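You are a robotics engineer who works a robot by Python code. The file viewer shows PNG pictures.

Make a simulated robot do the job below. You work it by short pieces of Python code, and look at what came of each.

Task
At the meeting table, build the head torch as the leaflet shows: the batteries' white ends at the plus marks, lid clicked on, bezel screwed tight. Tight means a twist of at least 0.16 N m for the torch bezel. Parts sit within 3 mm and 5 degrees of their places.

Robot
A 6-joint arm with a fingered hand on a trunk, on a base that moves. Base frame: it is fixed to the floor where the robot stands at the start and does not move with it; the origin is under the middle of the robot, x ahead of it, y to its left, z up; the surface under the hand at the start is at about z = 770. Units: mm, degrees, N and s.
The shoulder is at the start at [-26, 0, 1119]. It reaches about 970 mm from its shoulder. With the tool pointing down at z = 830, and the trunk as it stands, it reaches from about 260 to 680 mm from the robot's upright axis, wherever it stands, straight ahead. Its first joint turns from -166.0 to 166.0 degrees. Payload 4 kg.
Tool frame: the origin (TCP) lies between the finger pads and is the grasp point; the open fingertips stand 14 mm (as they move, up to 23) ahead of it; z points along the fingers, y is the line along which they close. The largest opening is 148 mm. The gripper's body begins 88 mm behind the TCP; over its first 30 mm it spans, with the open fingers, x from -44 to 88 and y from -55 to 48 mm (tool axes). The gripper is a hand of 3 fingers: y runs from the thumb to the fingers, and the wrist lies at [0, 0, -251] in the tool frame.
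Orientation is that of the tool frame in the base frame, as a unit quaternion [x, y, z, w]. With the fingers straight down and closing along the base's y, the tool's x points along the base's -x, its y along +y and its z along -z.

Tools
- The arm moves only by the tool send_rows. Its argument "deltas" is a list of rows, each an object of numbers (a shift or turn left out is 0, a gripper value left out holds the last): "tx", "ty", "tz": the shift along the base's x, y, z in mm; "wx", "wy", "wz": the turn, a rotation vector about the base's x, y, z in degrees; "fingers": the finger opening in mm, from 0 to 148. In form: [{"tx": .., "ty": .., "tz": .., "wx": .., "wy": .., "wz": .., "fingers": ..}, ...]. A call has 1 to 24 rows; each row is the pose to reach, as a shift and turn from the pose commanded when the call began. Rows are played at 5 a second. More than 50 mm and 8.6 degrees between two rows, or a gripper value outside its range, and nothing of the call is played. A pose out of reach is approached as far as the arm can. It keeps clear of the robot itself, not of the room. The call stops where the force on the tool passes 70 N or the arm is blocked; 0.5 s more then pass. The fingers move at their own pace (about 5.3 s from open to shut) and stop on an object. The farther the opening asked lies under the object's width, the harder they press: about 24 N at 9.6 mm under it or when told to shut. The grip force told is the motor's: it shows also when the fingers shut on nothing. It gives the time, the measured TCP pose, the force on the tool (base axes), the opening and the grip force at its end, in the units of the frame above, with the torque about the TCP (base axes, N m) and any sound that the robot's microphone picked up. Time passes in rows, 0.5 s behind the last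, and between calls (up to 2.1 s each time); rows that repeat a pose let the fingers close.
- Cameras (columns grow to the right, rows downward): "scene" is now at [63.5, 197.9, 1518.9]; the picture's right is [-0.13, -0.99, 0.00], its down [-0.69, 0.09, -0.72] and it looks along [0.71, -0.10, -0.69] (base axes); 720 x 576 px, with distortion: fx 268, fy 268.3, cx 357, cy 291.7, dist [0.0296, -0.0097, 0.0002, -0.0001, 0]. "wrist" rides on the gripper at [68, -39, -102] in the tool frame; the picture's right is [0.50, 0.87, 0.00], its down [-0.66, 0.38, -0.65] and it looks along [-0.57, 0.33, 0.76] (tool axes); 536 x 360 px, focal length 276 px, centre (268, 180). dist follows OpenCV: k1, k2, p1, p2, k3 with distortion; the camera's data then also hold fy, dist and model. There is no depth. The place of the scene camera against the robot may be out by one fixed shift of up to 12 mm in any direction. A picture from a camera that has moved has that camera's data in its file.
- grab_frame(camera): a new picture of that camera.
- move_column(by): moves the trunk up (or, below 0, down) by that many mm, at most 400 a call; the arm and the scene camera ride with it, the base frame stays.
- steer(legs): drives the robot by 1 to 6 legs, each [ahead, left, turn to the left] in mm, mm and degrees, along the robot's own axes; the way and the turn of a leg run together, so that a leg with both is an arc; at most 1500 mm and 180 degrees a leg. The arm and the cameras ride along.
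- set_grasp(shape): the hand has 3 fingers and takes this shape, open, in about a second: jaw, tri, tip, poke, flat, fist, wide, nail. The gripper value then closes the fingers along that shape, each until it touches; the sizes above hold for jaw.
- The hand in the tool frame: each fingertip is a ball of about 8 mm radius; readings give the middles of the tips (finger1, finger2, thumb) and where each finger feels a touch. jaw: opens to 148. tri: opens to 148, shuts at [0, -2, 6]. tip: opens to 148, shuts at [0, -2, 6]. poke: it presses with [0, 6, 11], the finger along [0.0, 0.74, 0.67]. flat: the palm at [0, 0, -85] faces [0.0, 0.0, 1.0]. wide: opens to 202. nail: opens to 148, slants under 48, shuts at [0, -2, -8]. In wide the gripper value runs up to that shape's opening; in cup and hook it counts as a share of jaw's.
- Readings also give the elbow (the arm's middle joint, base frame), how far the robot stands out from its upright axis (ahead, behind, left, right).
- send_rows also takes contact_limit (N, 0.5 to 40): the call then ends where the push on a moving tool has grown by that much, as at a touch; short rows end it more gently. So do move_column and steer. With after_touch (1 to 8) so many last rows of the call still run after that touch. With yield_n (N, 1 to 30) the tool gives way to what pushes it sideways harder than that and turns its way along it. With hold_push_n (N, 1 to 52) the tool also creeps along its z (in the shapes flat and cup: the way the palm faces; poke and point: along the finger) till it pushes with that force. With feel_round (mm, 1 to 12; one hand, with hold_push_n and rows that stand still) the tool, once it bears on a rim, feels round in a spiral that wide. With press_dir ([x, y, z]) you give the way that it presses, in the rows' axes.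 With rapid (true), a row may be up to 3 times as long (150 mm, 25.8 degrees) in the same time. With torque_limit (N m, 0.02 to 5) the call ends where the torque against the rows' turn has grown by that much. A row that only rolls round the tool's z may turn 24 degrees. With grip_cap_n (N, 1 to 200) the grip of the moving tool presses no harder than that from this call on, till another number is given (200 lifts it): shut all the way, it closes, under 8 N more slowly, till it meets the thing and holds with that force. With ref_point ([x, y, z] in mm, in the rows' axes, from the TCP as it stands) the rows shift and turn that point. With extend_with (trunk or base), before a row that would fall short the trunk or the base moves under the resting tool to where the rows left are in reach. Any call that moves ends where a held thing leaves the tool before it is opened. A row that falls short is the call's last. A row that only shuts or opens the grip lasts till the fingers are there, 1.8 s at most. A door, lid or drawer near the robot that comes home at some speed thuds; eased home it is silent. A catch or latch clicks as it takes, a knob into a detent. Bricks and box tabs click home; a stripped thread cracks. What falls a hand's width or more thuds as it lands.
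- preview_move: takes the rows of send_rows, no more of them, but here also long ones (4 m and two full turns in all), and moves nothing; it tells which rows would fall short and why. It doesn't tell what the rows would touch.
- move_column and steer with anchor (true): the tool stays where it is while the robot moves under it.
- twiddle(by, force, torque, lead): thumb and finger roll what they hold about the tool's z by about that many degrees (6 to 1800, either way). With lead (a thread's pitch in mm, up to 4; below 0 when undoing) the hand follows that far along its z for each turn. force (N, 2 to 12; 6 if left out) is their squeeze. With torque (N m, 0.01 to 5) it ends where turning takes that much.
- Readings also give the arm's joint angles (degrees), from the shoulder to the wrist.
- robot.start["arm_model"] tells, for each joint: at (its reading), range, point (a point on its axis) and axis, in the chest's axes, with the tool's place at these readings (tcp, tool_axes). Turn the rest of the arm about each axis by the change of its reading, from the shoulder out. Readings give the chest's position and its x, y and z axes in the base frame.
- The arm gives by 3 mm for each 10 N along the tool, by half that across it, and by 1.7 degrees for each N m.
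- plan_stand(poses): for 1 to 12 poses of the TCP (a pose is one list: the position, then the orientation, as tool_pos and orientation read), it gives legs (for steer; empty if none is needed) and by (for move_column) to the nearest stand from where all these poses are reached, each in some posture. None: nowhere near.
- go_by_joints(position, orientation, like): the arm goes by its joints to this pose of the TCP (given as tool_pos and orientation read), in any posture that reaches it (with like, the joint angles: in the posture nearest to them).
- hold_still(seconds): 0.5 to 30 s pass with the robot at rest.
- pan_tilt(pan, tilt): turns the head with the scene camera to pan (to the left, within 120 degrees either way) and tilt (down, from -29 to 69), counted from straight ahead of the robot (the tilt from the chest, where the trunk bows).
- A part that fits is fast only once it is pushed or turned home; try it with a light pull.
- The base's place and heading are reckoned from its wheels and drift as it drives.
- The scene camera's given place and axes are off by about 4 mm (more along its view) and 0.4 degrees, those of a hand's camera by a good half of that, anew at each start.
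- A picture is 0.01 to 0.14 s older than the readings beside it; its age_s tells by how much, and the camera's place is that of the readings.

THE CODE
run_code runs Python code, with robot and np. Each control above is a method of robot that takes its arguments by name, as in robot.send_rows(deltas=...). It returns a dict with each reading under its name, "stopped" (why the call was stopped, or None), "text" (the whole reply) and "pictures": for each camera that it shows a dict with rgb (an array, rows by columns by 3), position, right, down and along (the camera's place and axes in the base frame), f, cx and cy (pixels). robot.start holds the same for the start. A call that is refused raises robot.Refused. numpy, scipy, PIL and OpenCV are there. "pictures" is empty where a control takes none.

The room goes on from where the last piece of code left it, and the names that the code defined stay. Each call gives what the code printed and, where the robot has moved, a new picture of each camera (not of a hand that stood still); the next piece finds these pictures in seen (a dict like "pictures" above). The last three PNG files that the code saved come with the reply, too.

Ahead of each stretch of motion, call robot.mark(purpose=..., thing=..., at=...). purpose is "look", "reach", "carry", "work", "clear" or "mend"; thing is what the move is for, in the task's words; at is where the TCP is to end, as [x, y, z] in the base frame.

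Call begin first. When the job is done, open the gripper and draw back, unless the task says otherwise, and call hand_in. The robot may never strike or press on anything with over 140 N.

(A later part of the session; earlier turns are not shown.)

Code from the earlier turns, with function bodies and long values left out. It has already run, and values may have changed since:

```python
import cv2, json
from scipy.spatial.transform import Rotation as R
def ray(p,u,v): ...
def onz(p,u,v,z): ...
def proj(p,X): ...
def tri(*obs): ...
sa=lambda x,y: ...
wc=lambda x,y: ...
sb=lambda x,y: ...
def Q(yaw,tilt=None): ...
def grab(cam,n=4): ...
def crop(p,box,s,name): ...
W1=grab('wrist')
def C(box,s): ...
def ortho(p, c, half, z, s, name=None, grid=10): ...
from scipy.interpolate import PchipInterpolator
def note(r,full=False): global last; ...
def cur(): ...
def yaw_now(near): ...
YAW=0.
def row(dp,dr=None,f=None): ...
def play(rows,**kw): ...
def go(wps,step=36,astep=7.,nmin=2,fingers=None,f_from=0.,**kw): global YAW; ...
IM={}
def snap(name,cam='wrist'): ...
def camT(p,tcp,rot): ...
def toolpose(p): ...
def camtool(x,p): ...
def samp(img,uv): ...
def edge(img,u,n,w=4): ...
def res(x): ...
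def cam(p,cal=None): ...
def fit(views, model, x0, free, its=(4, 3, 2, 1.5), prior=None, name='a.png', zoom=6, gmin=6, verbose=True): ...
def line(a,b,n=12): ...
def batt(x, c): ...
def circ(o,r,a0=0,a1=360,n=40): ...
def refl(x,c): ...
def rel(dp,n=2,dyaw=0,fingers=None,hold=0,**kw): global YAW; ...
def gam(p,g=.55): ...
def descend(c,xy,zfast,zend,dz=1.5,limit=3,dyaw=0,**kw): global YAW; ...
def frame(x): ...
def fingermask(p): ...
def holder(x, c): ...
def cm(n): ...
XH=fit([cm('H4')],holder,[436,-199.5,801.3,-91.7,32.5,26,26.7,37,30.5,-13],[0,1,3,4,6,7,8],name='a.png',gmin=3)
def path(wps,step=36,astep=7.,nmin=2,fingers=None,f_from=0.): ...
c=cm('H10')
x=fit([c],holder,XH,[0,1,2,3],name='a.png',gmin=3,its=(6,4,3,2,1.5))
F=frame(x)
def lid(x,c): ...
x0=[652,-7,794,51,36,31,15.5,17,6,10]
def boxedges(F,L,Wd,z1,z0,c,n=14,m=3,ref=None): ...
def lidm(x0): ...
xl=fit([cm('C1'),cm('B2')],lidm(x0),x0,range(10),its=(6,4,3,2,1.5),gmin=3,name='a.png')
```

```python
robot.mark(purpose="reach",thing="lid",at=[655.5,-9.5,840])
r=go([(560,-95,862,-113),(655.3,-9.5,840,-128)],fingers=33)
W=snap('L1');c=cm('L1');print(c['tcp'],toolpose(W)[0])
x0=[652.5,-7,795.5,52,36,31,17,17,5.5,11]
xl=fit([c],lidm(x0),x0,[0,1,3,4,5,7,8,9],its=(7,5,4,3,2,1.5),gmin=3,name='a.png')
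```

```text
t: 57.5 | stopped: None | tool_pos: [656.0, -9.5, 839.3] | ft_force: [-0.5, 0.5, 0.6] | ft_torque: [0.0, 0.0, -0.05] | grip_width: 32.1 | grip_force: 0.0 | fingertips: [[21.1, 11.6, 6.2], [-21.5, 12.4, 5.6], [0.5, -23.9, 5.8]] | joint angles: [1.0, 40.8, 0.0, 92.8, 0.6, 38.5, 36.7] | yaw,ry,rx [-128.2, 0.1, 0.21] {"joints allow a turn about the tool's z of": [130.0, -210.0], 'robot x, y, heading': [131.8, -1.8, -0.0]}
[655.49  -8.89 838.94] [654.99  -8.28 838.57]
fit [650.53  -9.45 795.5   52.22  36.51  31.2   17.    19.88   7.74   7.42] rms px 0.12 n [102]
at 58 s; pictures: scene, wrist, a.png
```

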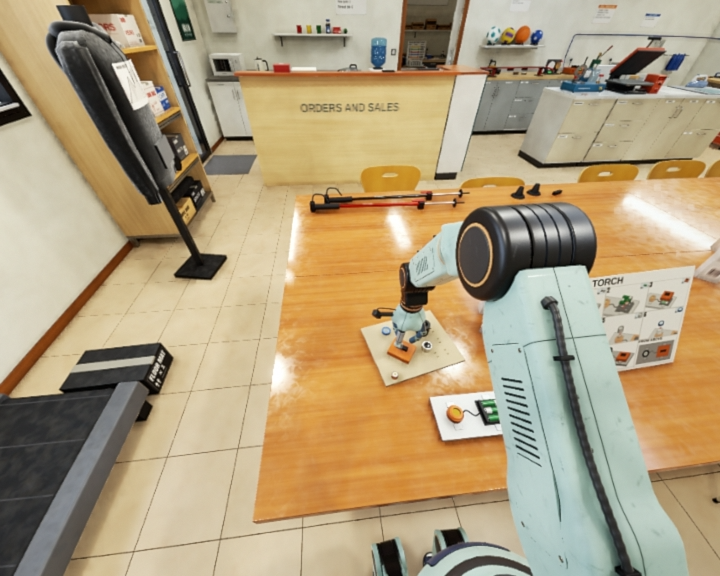

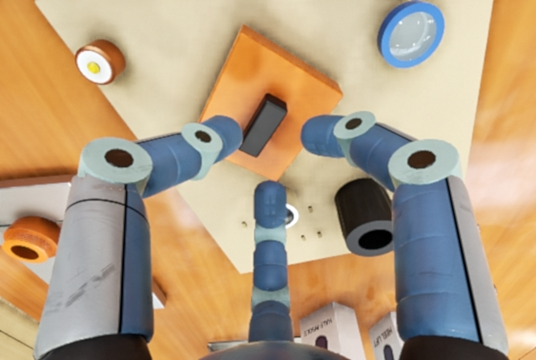

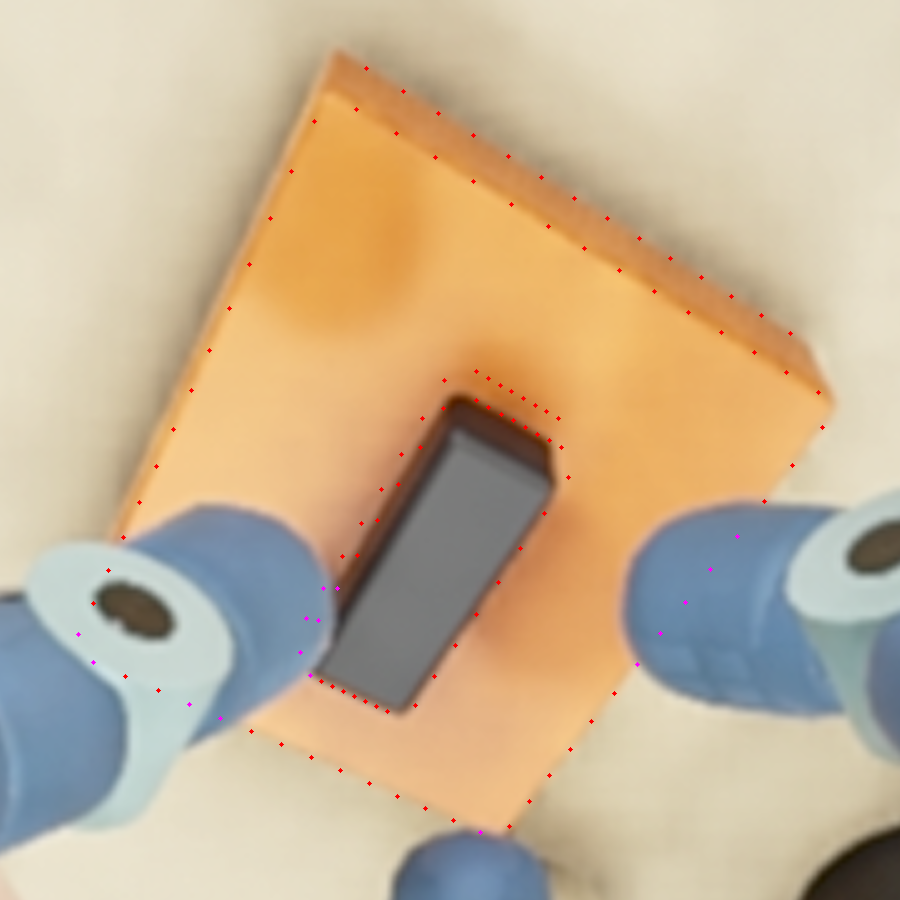

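```python
x0=[651,-8.6,797,52.2,36.1,30.9,18.5,17.7,6,10]
xl=fit([c],lidm(x0),x0,[0,1,3,4,5,6,7,8,9],its=(2.5,2,1.5),gmin=3,name='a.png')
robot.mark(purpose="reach",thing="lid",at=[654.4,-11.2,811.5])
r=descend(c,(654.2,-11.2),815,807,dz=1.2,limit=2.5,dyaw=.3)
W=snap('L2');c=cm('L2');print(c['tcp'],toolpose(W)[0])
xl=fit([c],lidm(xl),xl,[0,1,2,3],its=(5,3,2,1.5),gmin=3,name='b.png')
print(c['rot'].inv().apply(xl[:3]-c['tcp']))
```

```text
fit [650.7   -8.72 797.    52.13  36.11  30.88  17.59  17.21   6.37  11.  ] rms px 0.13 n [103]
t: 60.2 | stopped: stopped in row 9: the force on the tool changed by as much as was asked; the commanded pose now lies on the row's line, as far along as the tool got | tool_pos: [654.9, -11.5, 812.5] | ft_force: [-0.5, -0.2, -0.4] | ft_torque: [0.02, 0.04, -0.01] | grip_width: 33.1 | grip_force: 0.0 | fingertips: [[21.1, 11.6, 6.2], [-21.5, 12.4, 5.6], [0.5, -23.9, 5.8]] | joint angles: [1.3, 43.7, 0.0, 92.7, 0.8, 35.5, 36.2] | yaw,ry,rx [-128.15, -0.0, 0.26] {"joints allow a turn about the tool's z of": [130.0, -210.0], 'robot x, y, heading': [131.9, -1.7, -0.0], 'stopped in row 9': "the force on the tool changed by as much as was asked; the commanded pose now lies on the row's line, as far along as the tool got"}
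[654.7  -11.61 811.59] [654.49 -11.72 810.68]
fit [651.2   -8.99 796.69  52.14  36.11  30.88  17.59  17.21   6.37  11.  ] rms px 0.22 n [101]
[-0.17 -4.34 14.91]
at 60 s; pictures: scene, wrist, a.png, b.png
```

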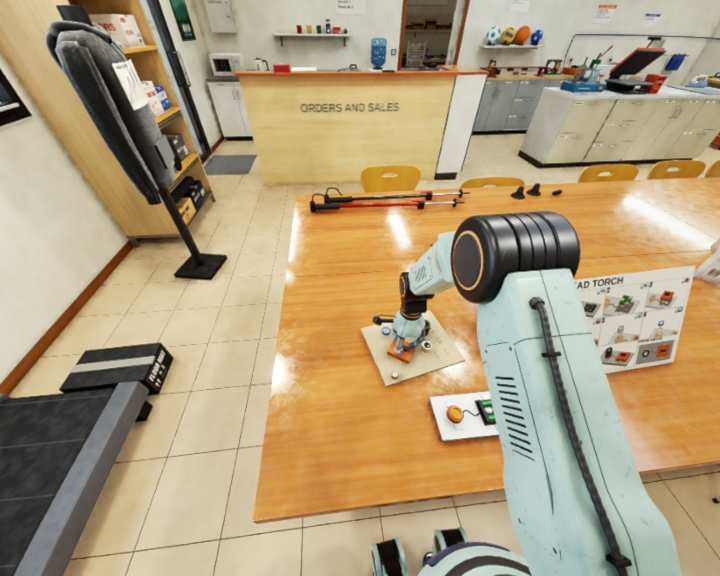

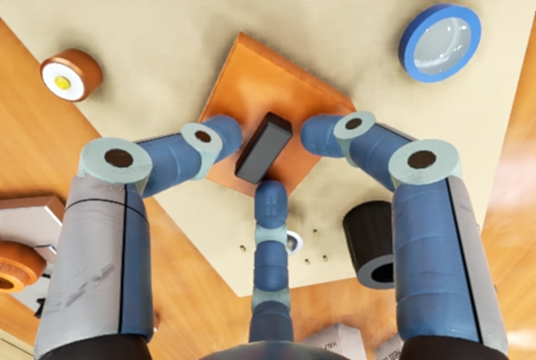

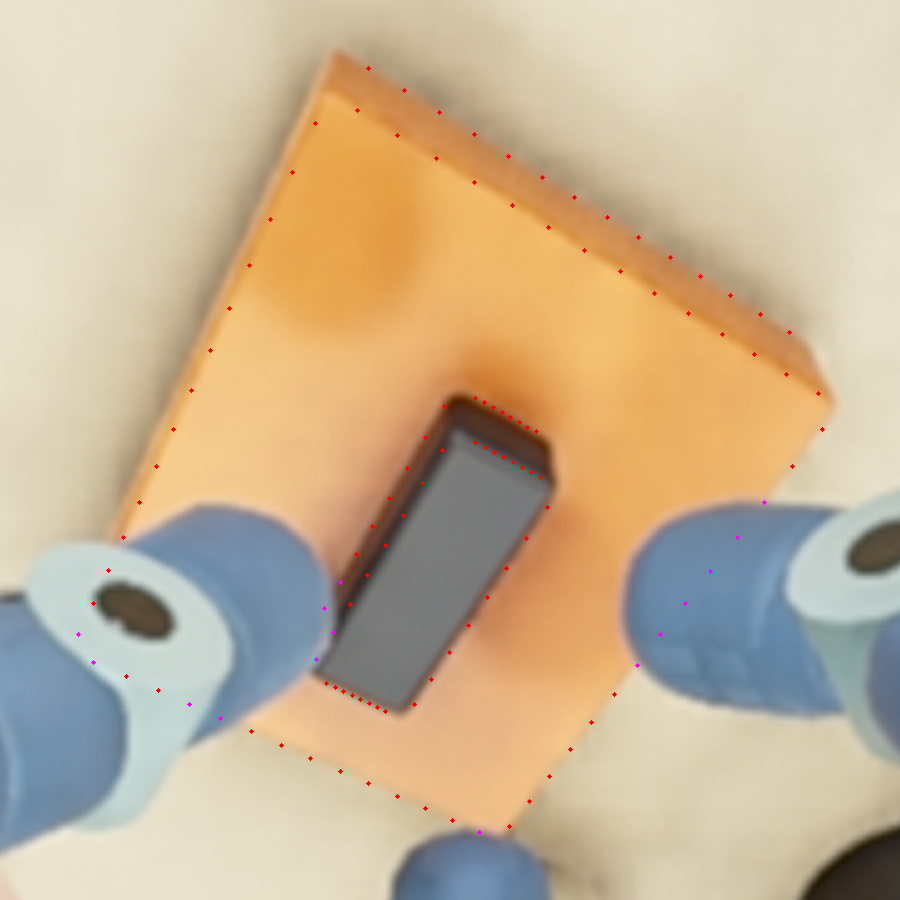

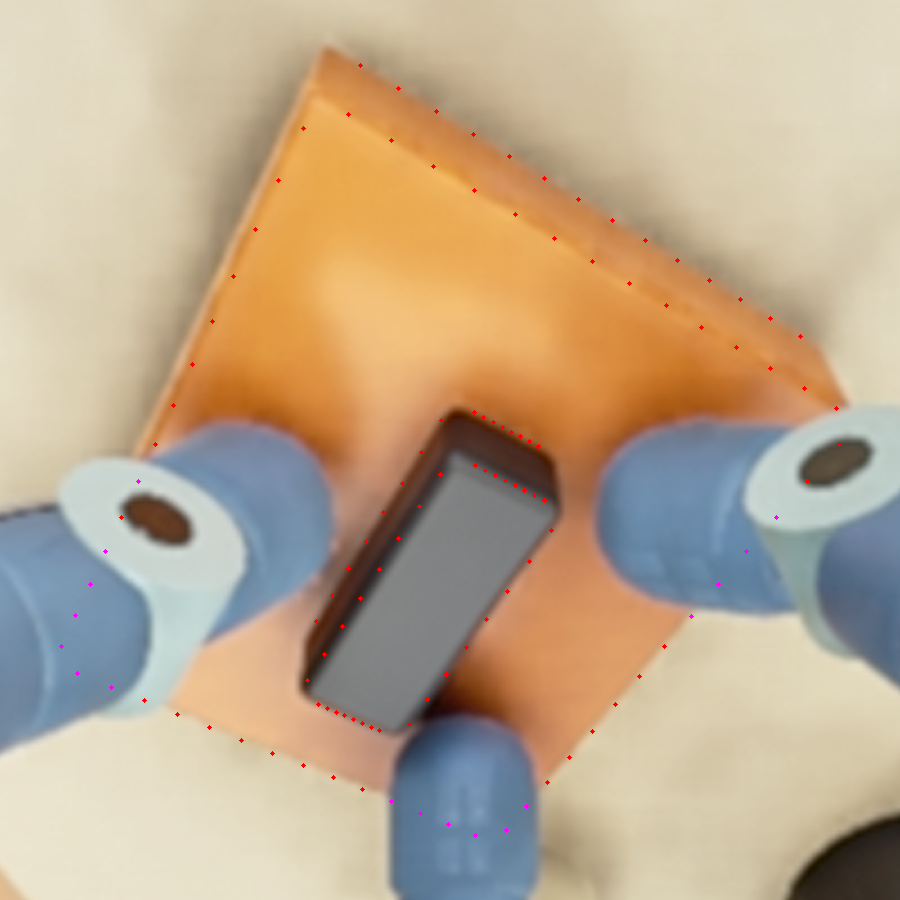

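```python
r=rel([0,0,-.8],n=1,fingers=6,hold=1,grip_cap_n=12)
robot.mark(purpose="carry",thing="lid",at=[440,-199,845])
r=rel([0,0,30],n=3)
W=snap('L3');c=cm('L3')
x0=np.r_[c['tcp']+c['rot'].apply([-.17,-4.34,14.5]),xl[3:],0,0]
xl3=fit([c],lidm(x0),x0,[0,1,2,3,10,11],its=(5,3,2,1.5),gmin=3,name='b.png')
print(c['rot'].inv().apply(xl3[:3]-c['tcp']))
```

```text
t: 61.4 | stopped: None | tool_pos: [655.0, -11.6, 812.4] | ft_force: [1.1, -0.3, 2.2] | ft_torque: [0.07, 0.07, 0.01] | grip_width: 20.4 | grip_force: 11.8 | fingertips: [[8.8, 7.7, 3.0], [-8.5, 8.0, 3.4], [0.1, -16.6, 5.3]] | joint angles: [1.3, 43.8, 0.0, 92.6, 0.9, 35.6, 36.0] | yaw,ry,rx [-128.15, 0.05, 0.36] {'touch': [[8.7, 1.6, 4.2], [-8.9, 2.1, 2.8], [0.5, -13.2, 6.9]], "joints allow a turn about the tool's z of": [130.0, -210.0], 'robot x, y, heading': [131.9, -1.7, -0.0]}
t: 62.5 | stopped: None | tool_pos: [654.6, -10.1, 841.9] | ft_force: [0.3, -0.8, 0.3] | ft_torque: [0.0, -0.01, 0.01] | grip_width: 20.0 | grip_force: 12.1 | fingertips: [[6.8, 8.3, 2.0], [-7.2, 7.5, 2.7], [0.1, -16.6, 5.3]] | joint angles: [1.3, 40.4, 0.0, 93.4, 0.7, 38.2, 36.2] | yaw,ry,rx [-128.15, -0.0, 0.26] {'touch': [[7.0, 2.7, 3.0], [-6.6, 2.8, 3.9], [-0.6, -12.6, 4.5]], "joints allow a turn about the tool's z of": [130.0, -210.0], 'robot x, y, heading': [131.9, -1.7, -0.0]}
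fit [651.09  -8.28 828.39  52.19  36.11  30.88  17.59  17.21   6.37  11.
  -3.5   -4.53] rms px 0.2 n [80]
[-0.26 -3.74 13.12]
at 62 s; pictures: scene, wrist, b.png
```

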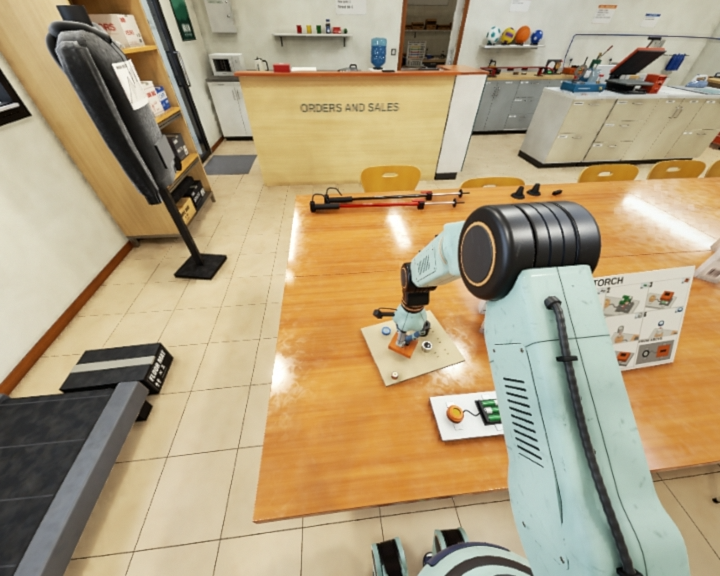

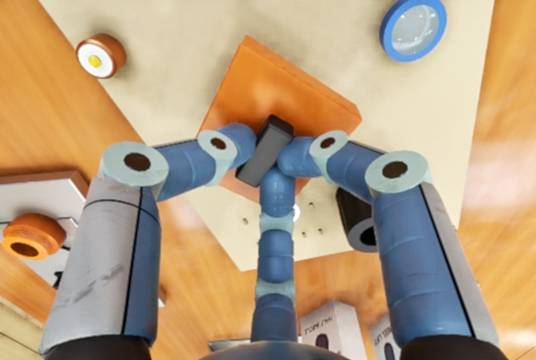

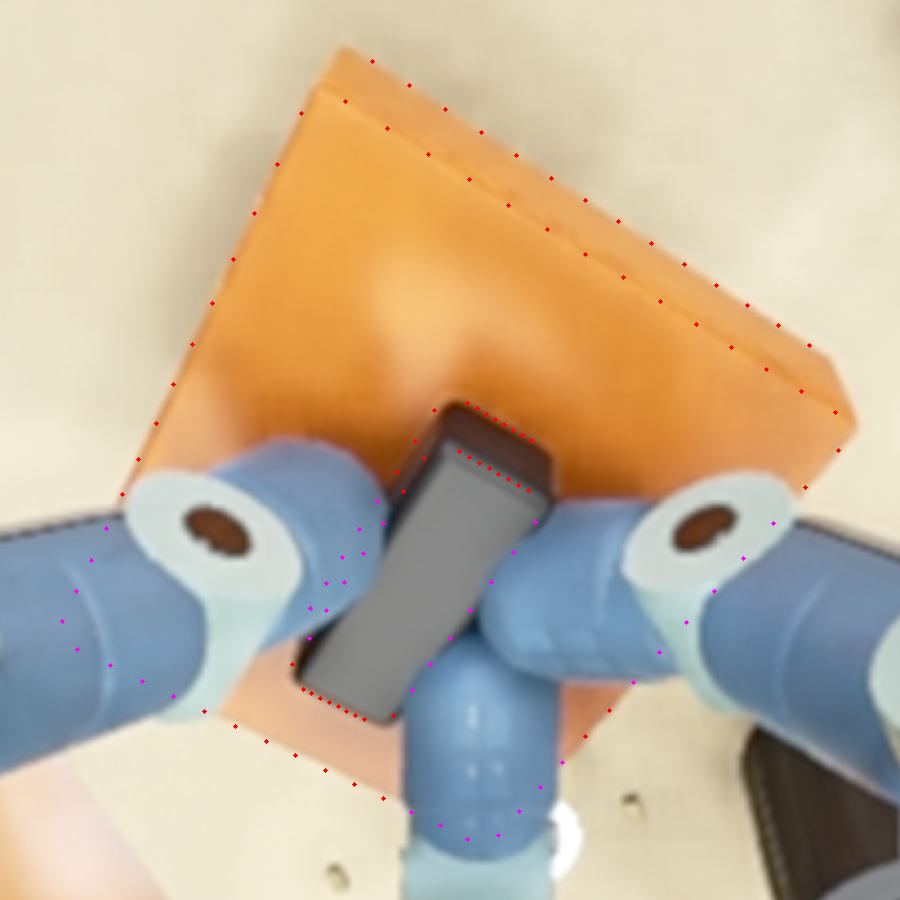

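```python
xx=fit([cm('L2')],lidm(xl),np.r_[xl,0,0],[0,1,2,3,10,11],its=(2,1.5),gmin=3,name=None)
def lidrot(x): return R.from_rotvec([x[10],x[11],0],degrees=True)*R.from_euler('z',x[3],degrees=True)
pL=c['rot'].inv().apply(xl3[:3]-c['tcp']); rL=c['rot'].inv()*lidrot(xl3)
def goR(wps,rot,step=36,fingers=None,nmin=3,**kw):
    global YAW
    p0,r0=cur(); Wp=np.array([list(p0)]+[list(w) for w in wps],float); dr=(rot*r0.inv()).as_rotvec(degrees=True)
    s=np.r_[0,np.cumsum(np.linalg.norm(np.diff(Wp,axis=0),axis=1))]; F=PchipInterpolator(s,Wp)
    n=max(nmin,int(np.ceil(max(s[-1]/step,np.linalg.norm(dr)/7.5)))+1)
    v=np.ones(n);v[0]=v[-1]=.5;u=np.cumsum(v)/v.sum()
    r=play([row(F(t*s[-1])-p0,R.from_rotvec(dr*t,degrees=True),fingers) for t in u],**kw); YAW=yaw_now(YAW+dr[2]); return r
rT=R.from_euler('z',88.05,degrees=True)*rL.inv(); pT=np.array([435.7,-198.5,838])-rT.apply(pL); print(pT,(rT*Q(0).inv()).as_euler('zyx',degrees=True))
robot.mark(purpose="carry",thing="lid",at=[float(v) for v in pT])
r=goR([(600,-65,868),(480,-172,872),pT],rT)
W=snap('L4');c=cm('L4')
def lidfit(c,name='b.png'):
    ro=c['rot']*rL; h=ro.as_euler('zyx',degrees=True)[0]; tv=(ro*R.from_euler('z',-h,degrees=True)).as_rotvec(degrees=True)
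    x0=np.r_[c['tcp']+c['rot'].apply(pL),h,xl[4:],tv[:2]]
    return fit([c],lidm(x0),x0,[0,1,2,3,10,11],its=(4,3,2,1.5),gmin=3,name=name)
xl4=lidfit(c)
def orangemask(p):
    a=p['rgb'].astype(int); return cv2.dilate(((a[...,0]-a[...,2]>60)).astype(np.uint8),np.ones((5,5),np.uint8))
c2_=dict(c);c2_['mask']=c['mask']|orangemask(W)
x=fit([c2_],holder,np.r_[435.7,-198.4,801.2,XH[3:]],[0,1,3],name='a.png',gmin=3,its=(4,3,2,1.5))
print('lid bottom rel',xl4[:3]+lidrot(xl4).apply([0,0,-17.6])-x[:3])
```

```text
fit [651.21  -8.91 796.84  52.13  36.11  30.88  17.59  17.21   6.37  11.
   0.55   0.85] rms px 0.22 n [101]
[ 440.75 -198.49  850.68] [-92.27   5.8    0.45]
t: 64.8 | stopped: None | tool_pos: [439.9, -199.5, 848.0] | ft_force: [-0.5, -0.1, -0.6] | ft_torque: [-0.01, -0.05, 0.03] | grip_width: 20.0 | grip_force: 11.9 | fingertips: [[6.8, 8.3, 2.0], [-7.2, 7.5, 2.7], [0.1, -16.6, 5.3]] | joint angles: [29.4, 28.2, 0.0, 122.5, 3.5, 27.6, -30.3] | yaw,ry,rx [-92.15, 5.66, 0.76] {'touch': [[7.8, 2.8, 4.2], [-6.7, 3.6, 3.8], [-0.4, -12.0, 5.2]], "joints allow a turn about the tool's z of": [200.0, -140.0], 'robot x, y, heading': [131.9, -1.7, -0.0]}
fit [ 434.98 -199.26  834.88   87.85   36.11   30.88   17.59   17.21    6.37
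   11.      0.99    0.89] rms px 0.23 n [77]
fit [ 435.61 -197.66  801.2   -91.94   32.03   26.     27.35   35.89   31.07
  -13.  ] rms px 0.07 n [26]
lid bottom rel [-0.9  -1.29 16.09]
at 65 s; pictures: scene, wrist, b.png, a.png
```

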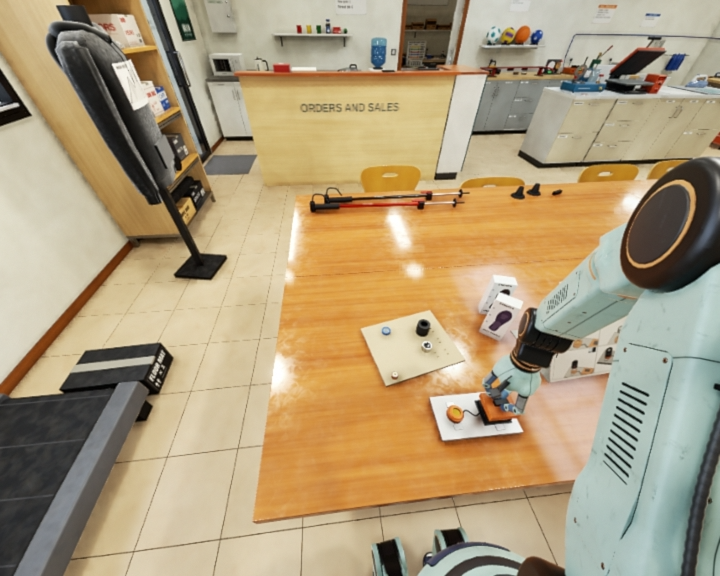

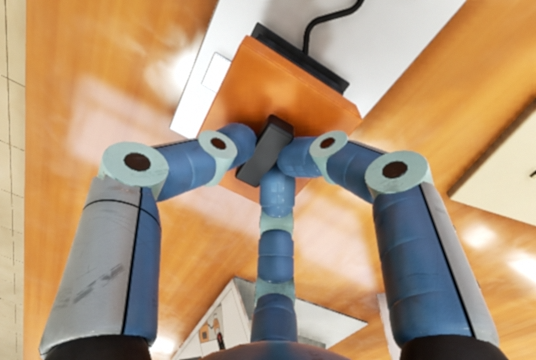

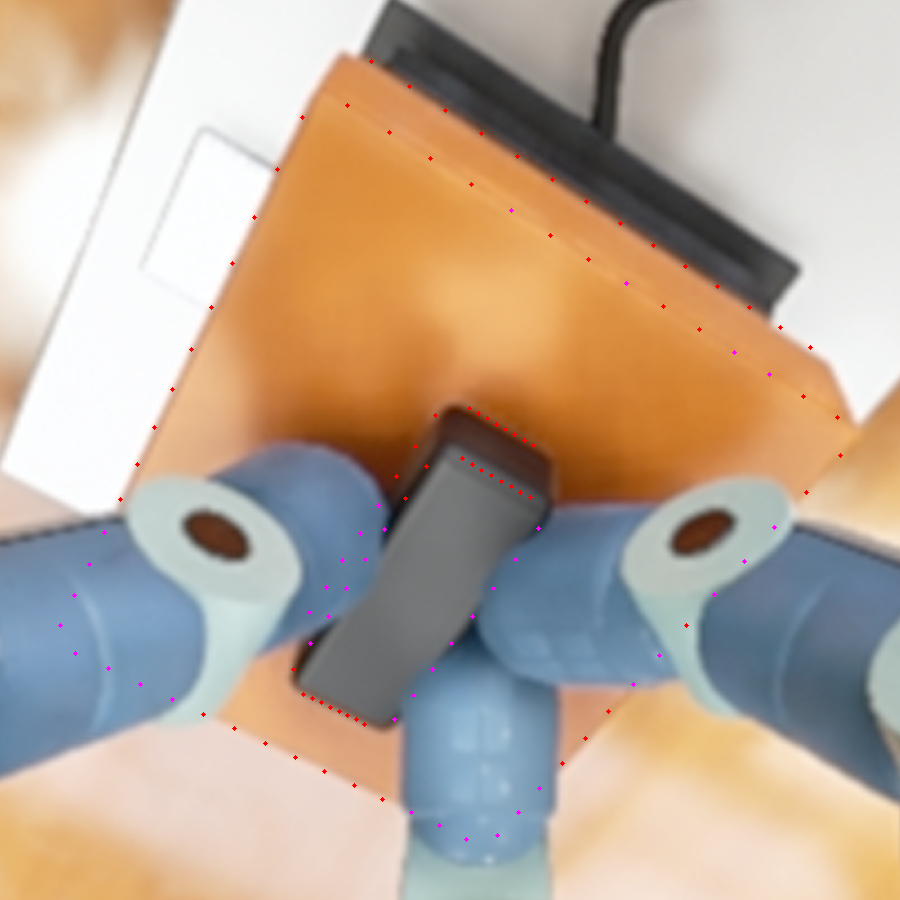

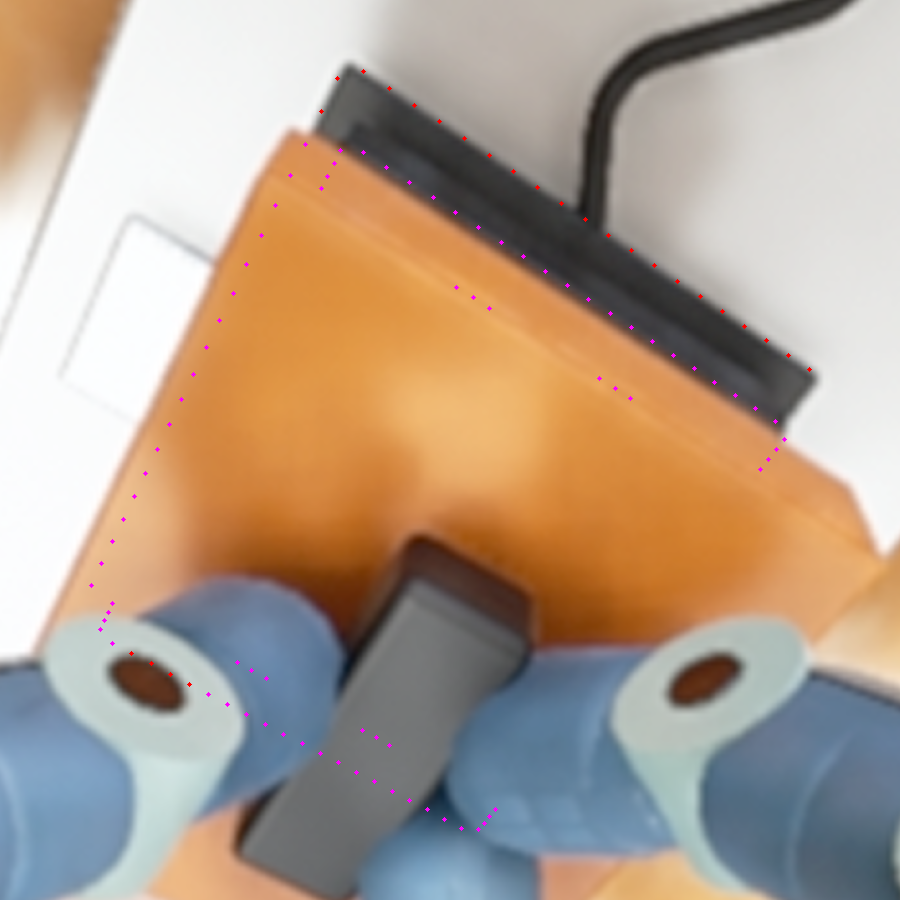

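```python
robot.mark(purpose="carry",thing="lid",at=[440.6,-198.3,821])
print(c['tcp'])
z=c['tcp'][2]
r=descend(c,c['tcp'][:2]+[.6,1.2],z-14,z-30,dz=1.3,limit=3)
W=snap('L5');c=cm('L5');print(c['tcp'])
xl5=lidfit(c)
c2_=dict(c);c2_['mask']=c['mask']|orangemask(W)
print('lid bottom rel',xl5[:3]+lidrot(xl5).apply([0,0,-17.6])-x[:3])
crop(gam(W,.7),(180,0,390,160),6,'a.png')
```

```text
[ 439.94 -199.62  847.22]
t: 68.3 | stopped: None | tool_pos: [440.4, -200.0, 820.5] | ft_force: [0.0, -1.2, 1.4] | ft_torque: [-0.03, 0.06, 0.0] | grip_width: 20.0 | grip_force: 12.6 | fingertips: [[6.8, 8.3, 2.0], [-7.2, 7.5, 2.7], [0.1, -16.6, 5.3]] | joint angles: [28.8, 32.3, 0.0, 122.1, 3.5, 24.0, -30.1] | yaw,ry,rx [-91.96, 5.75, 0.34] {'touch': [[5.7, 3.4, 4.4], [-6.0, 3.1, 3.8], [-0.5, -12.8, 4.7]], "joints allow a turn about the tool's z of": [200.0, -140.0], 'robot x, y, heading': [131.9, -1.7, -0.0]}
[ 440.82 -198.49  819.81]
fit [ 435.98 -197.42  808.93   88.14   36.11   30.88   17.59   17.21    6.37
   11.     -0.18    3.09] rms px 0.22 n [81]
lid bottom rel [-0.58  0.18 -9.84]
at 68 s; pictures: scene, wrist, b.png, a.png
```

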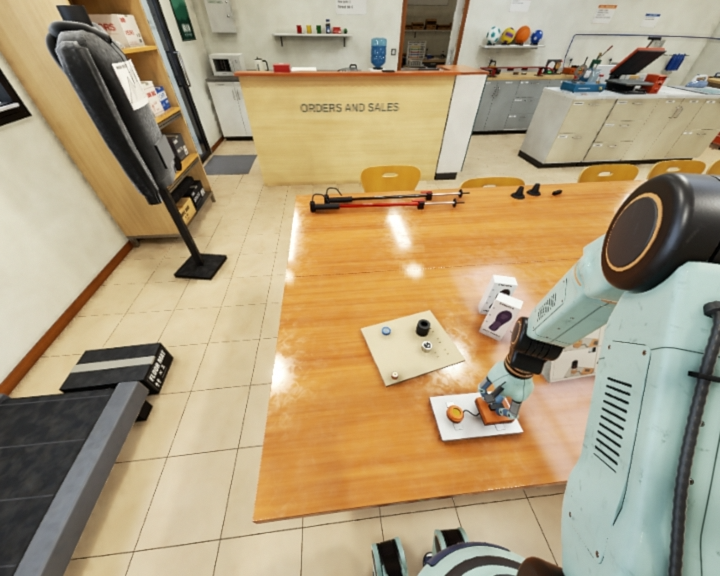

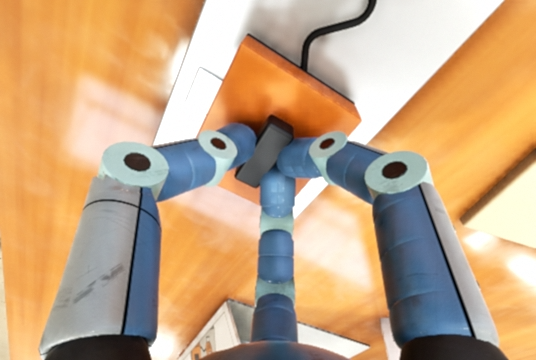

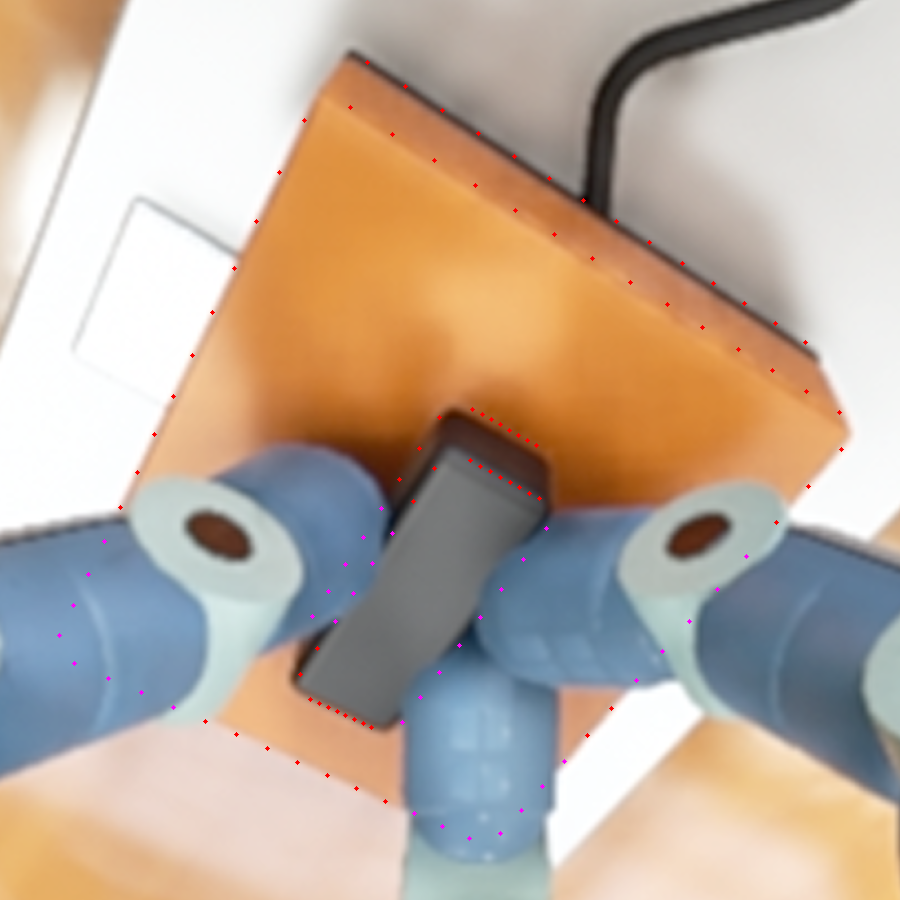

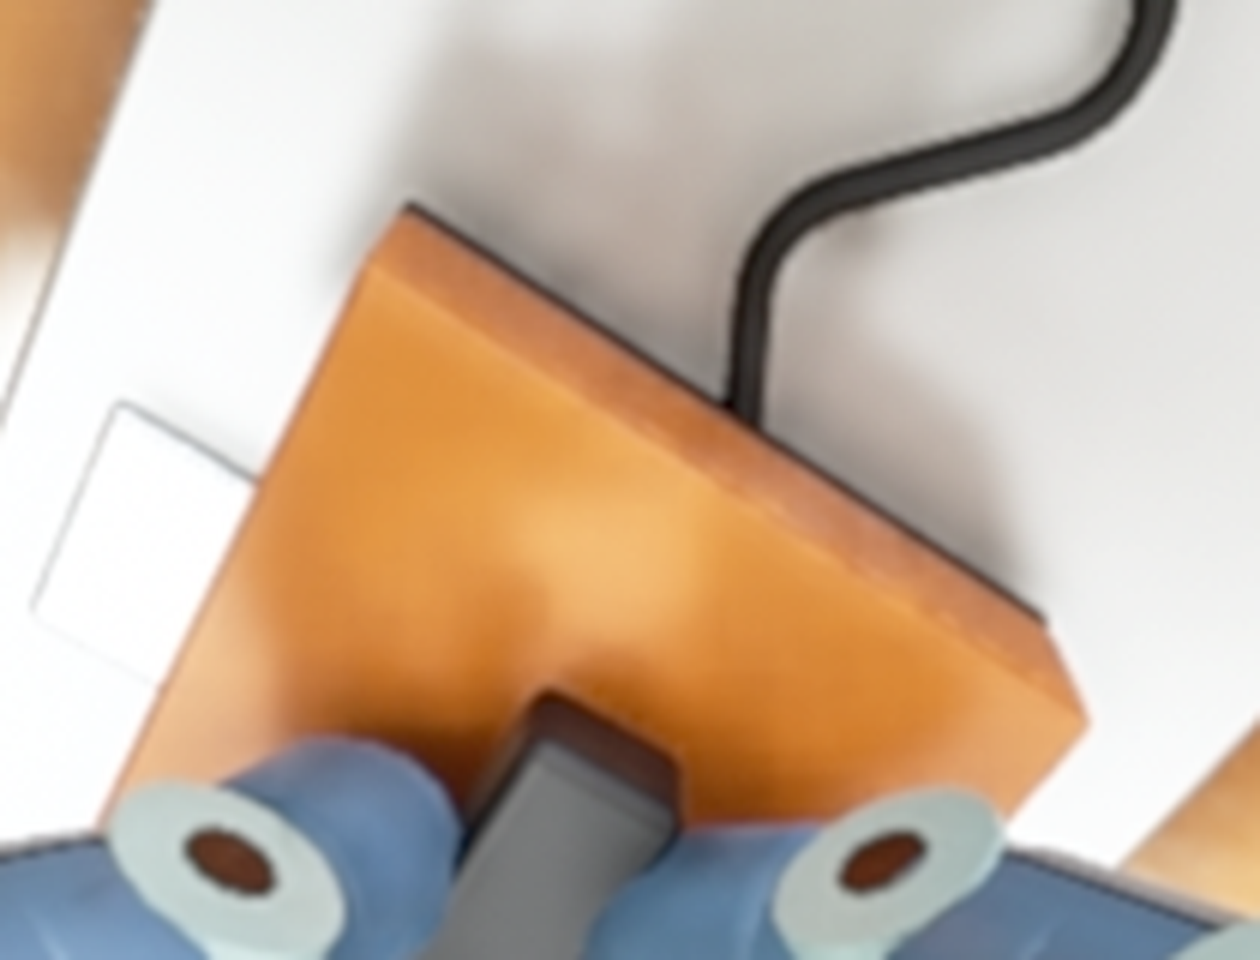

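```python
robot.mark(purpose="work",thing="lid",at=[440.6,-198.5,817])
r=note(robot.send_rows(deltas=[row([0,0,-1.5*i]) for i in range(1,9)],contact_limit=22),True)
W=snap('L6');c=cm('L6');print(c['tcp'])
xl6=lidfit(c)
print('lid bottom rel',xl6[:3]+lidrot(xl6).apply([0,0,-17.6])-x[:3])
crop(gam(W,.7),(180,0,390,160),6,'a.png')
```

```text
t: 70.5
tool_pos: [441.0, -199.2, 819.5]
orientation: [0.718, 0.694, -0.035, -0.039]
ft_force: [-0.3, -0.9, 2.4]
ft_torque: [-0.01, 0.11, 0.0]
grip_width: 20.7
grip_force: 12.5
shape: tip
fingertips: [[6.8, 8.3, 2.0], [-6.0, 8.4, 2.3], [0.1, -16.6, 5.3]]
touch: [[4.9, 4.5, 4.6], [-5.0, 4.2, 3.9], [0.3, -12.8, 6.5]]
joint angles: [28.7, 32.7, 0.0, 121.6, 2.8, 24.2, -29.5]
elbow: [349.7, -114.6, 1383.3]
joints allow a turn about the tool's z of: [200.0, -140.0]
trunk travel left (down, up): [-269.0, 47.0]
robot x, y, heading: [131.8, -1.7, -0.0]
stands out: [395.0, 282.0, 345.0, 260.0]
chest position: [75.1, 0.0, 1123.7]
chest axes: [[0.9904, -0.0011, -0.1379], [0.0012, 1.0, 0.0], [0.1379, -0.0002, 0.9904]]
head pan, tilt: [-7.6, 44.0]
heard: snap
stopped in row 8: the force on the tool changed by as much as was asked; the commanded pose now lies on the row's line, as far along as the tool got
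[ 441.07 -198.83  818.94]
fit [ 435.99 -197.26  808.9    87.75   36.11   30.88   17.59   17.21    6.37
   11.      0.36    2.51] rms px 0.17 n [80]
lid bottom rel [-0.39  0.51 -9.88]
at 70 s; pictures: scene, wrist, b.png, a.png
```

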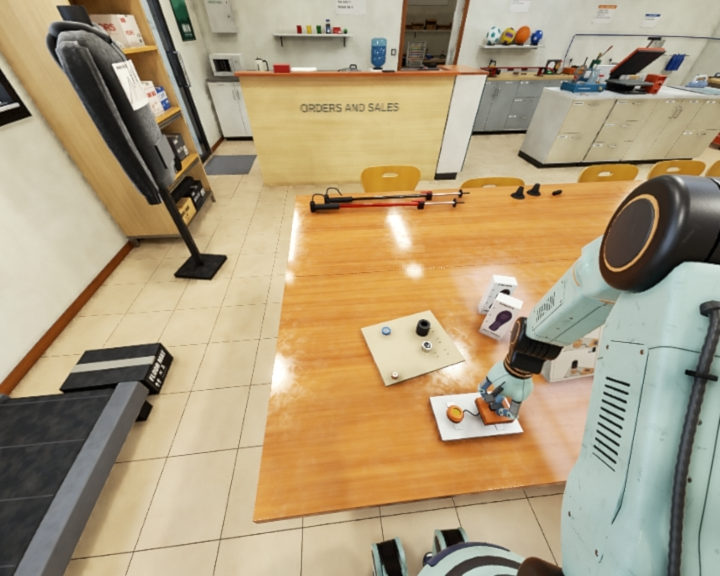

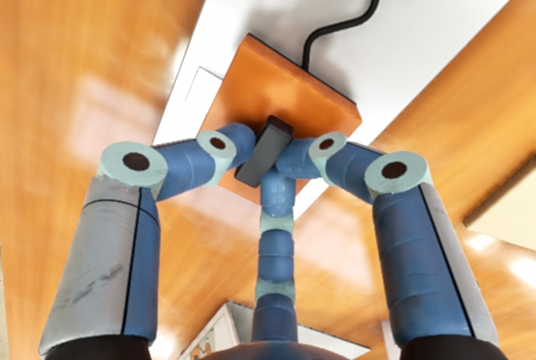

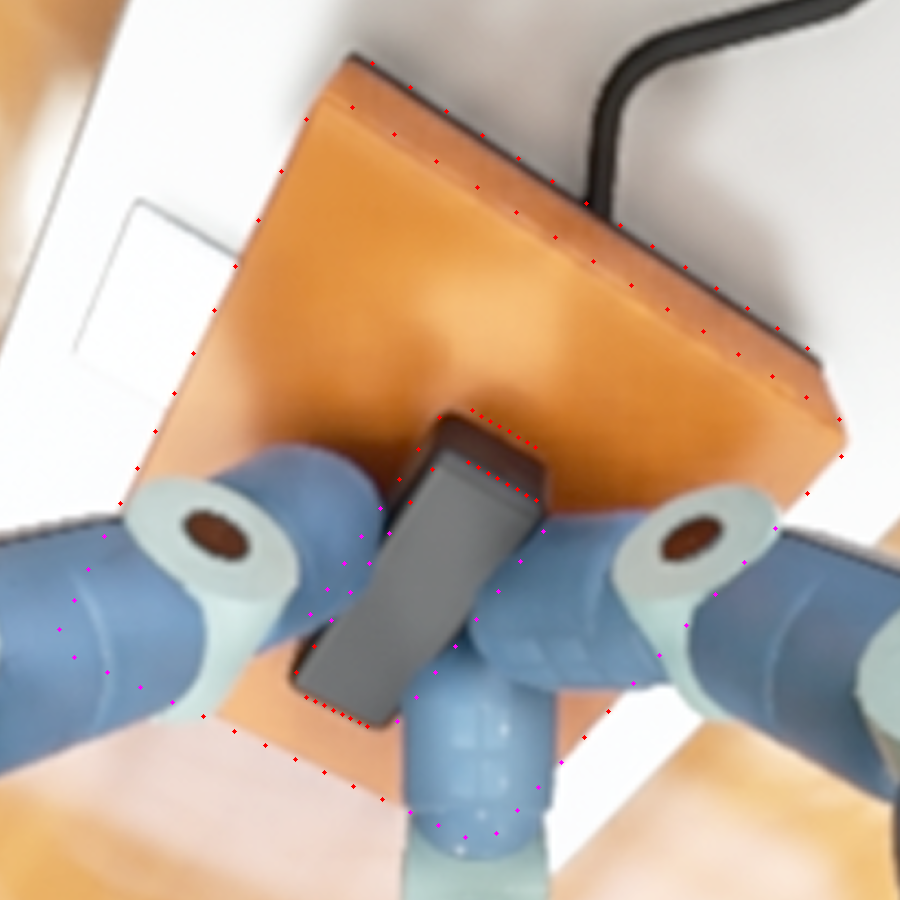

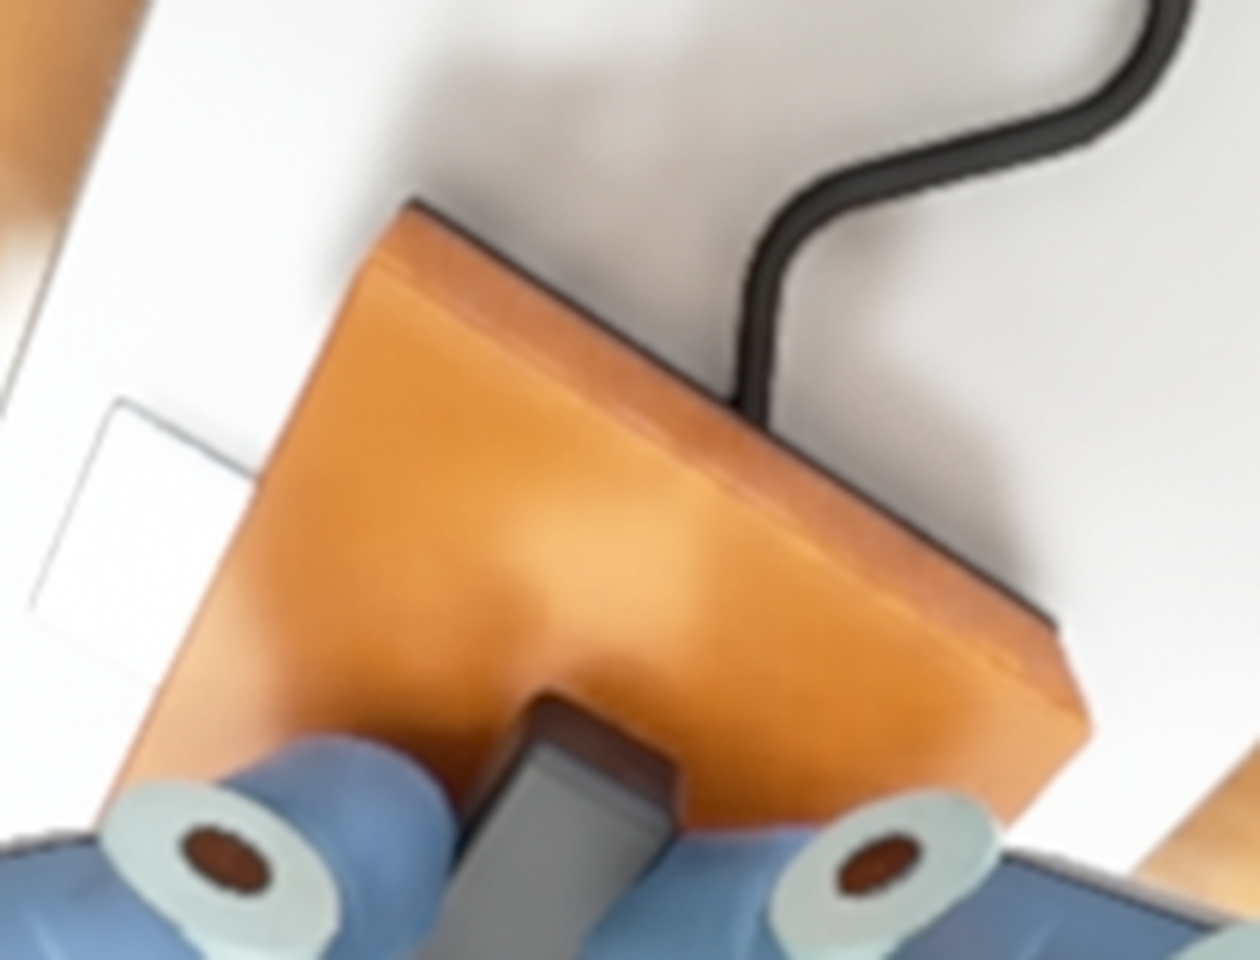

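```python
robot.mark(purpose="work",thing="lid",at=[441,-199,822])
r=play([row([0,0,1.5]),row([0,0,3]),row([0,0,4.5]),row([0,0,4.5])])
W=snap('L7');c=cm('L7');print(c['tcp'])
xl7=lidfit(c,None)
crop(gam(W,.7),(180,0,390,160),6,'a.png')
crop(IM['L2'],(30,35,120,115),10,'b.png')
crop(IM['L2'],(385,0,495,90),10,'c.png')
```

```text
t: 71.3 | stopped: None | tool_pos: [440.9, -198.5, 820.9] | ft_force: [-1.3, -0.8, -7.3] | ft_torque: [-0.03, -0.02, -0.02] | grip_width: 19.9 | grip_force: 12.7 | fingertips: [[6.8, 8.3, 2.0], [-6.8, 7.3, 1.6], [0.1, -16.6, 5.3]] | joint angles: [28.8, 32.3, 0.0, 122.2, 3.4, 23.6, -30.1] | yaw,ry,rx [-91.88, 5.51, 0.25] {'touch': [[5.7, 3.8, 4.1], [-5.0, 4.3, 3.3], [-0.6, -12.2, 5.6]], "joints allow a turn about the tool's z of": [200.0, -140.0], 'robot x, y, heading': [131.9, -1.7, -0.0]}
[ 441.25 -198.46  820.16]
fit [ 436.29 -197.51  808.87   87.77   36.11   30.88   17.59   17.21    6.37
   11.      3.16    1.44] rms px 0.13 n [76]
at 71 s; pictures: scene, wrist, a.png, b.png, c.png
```

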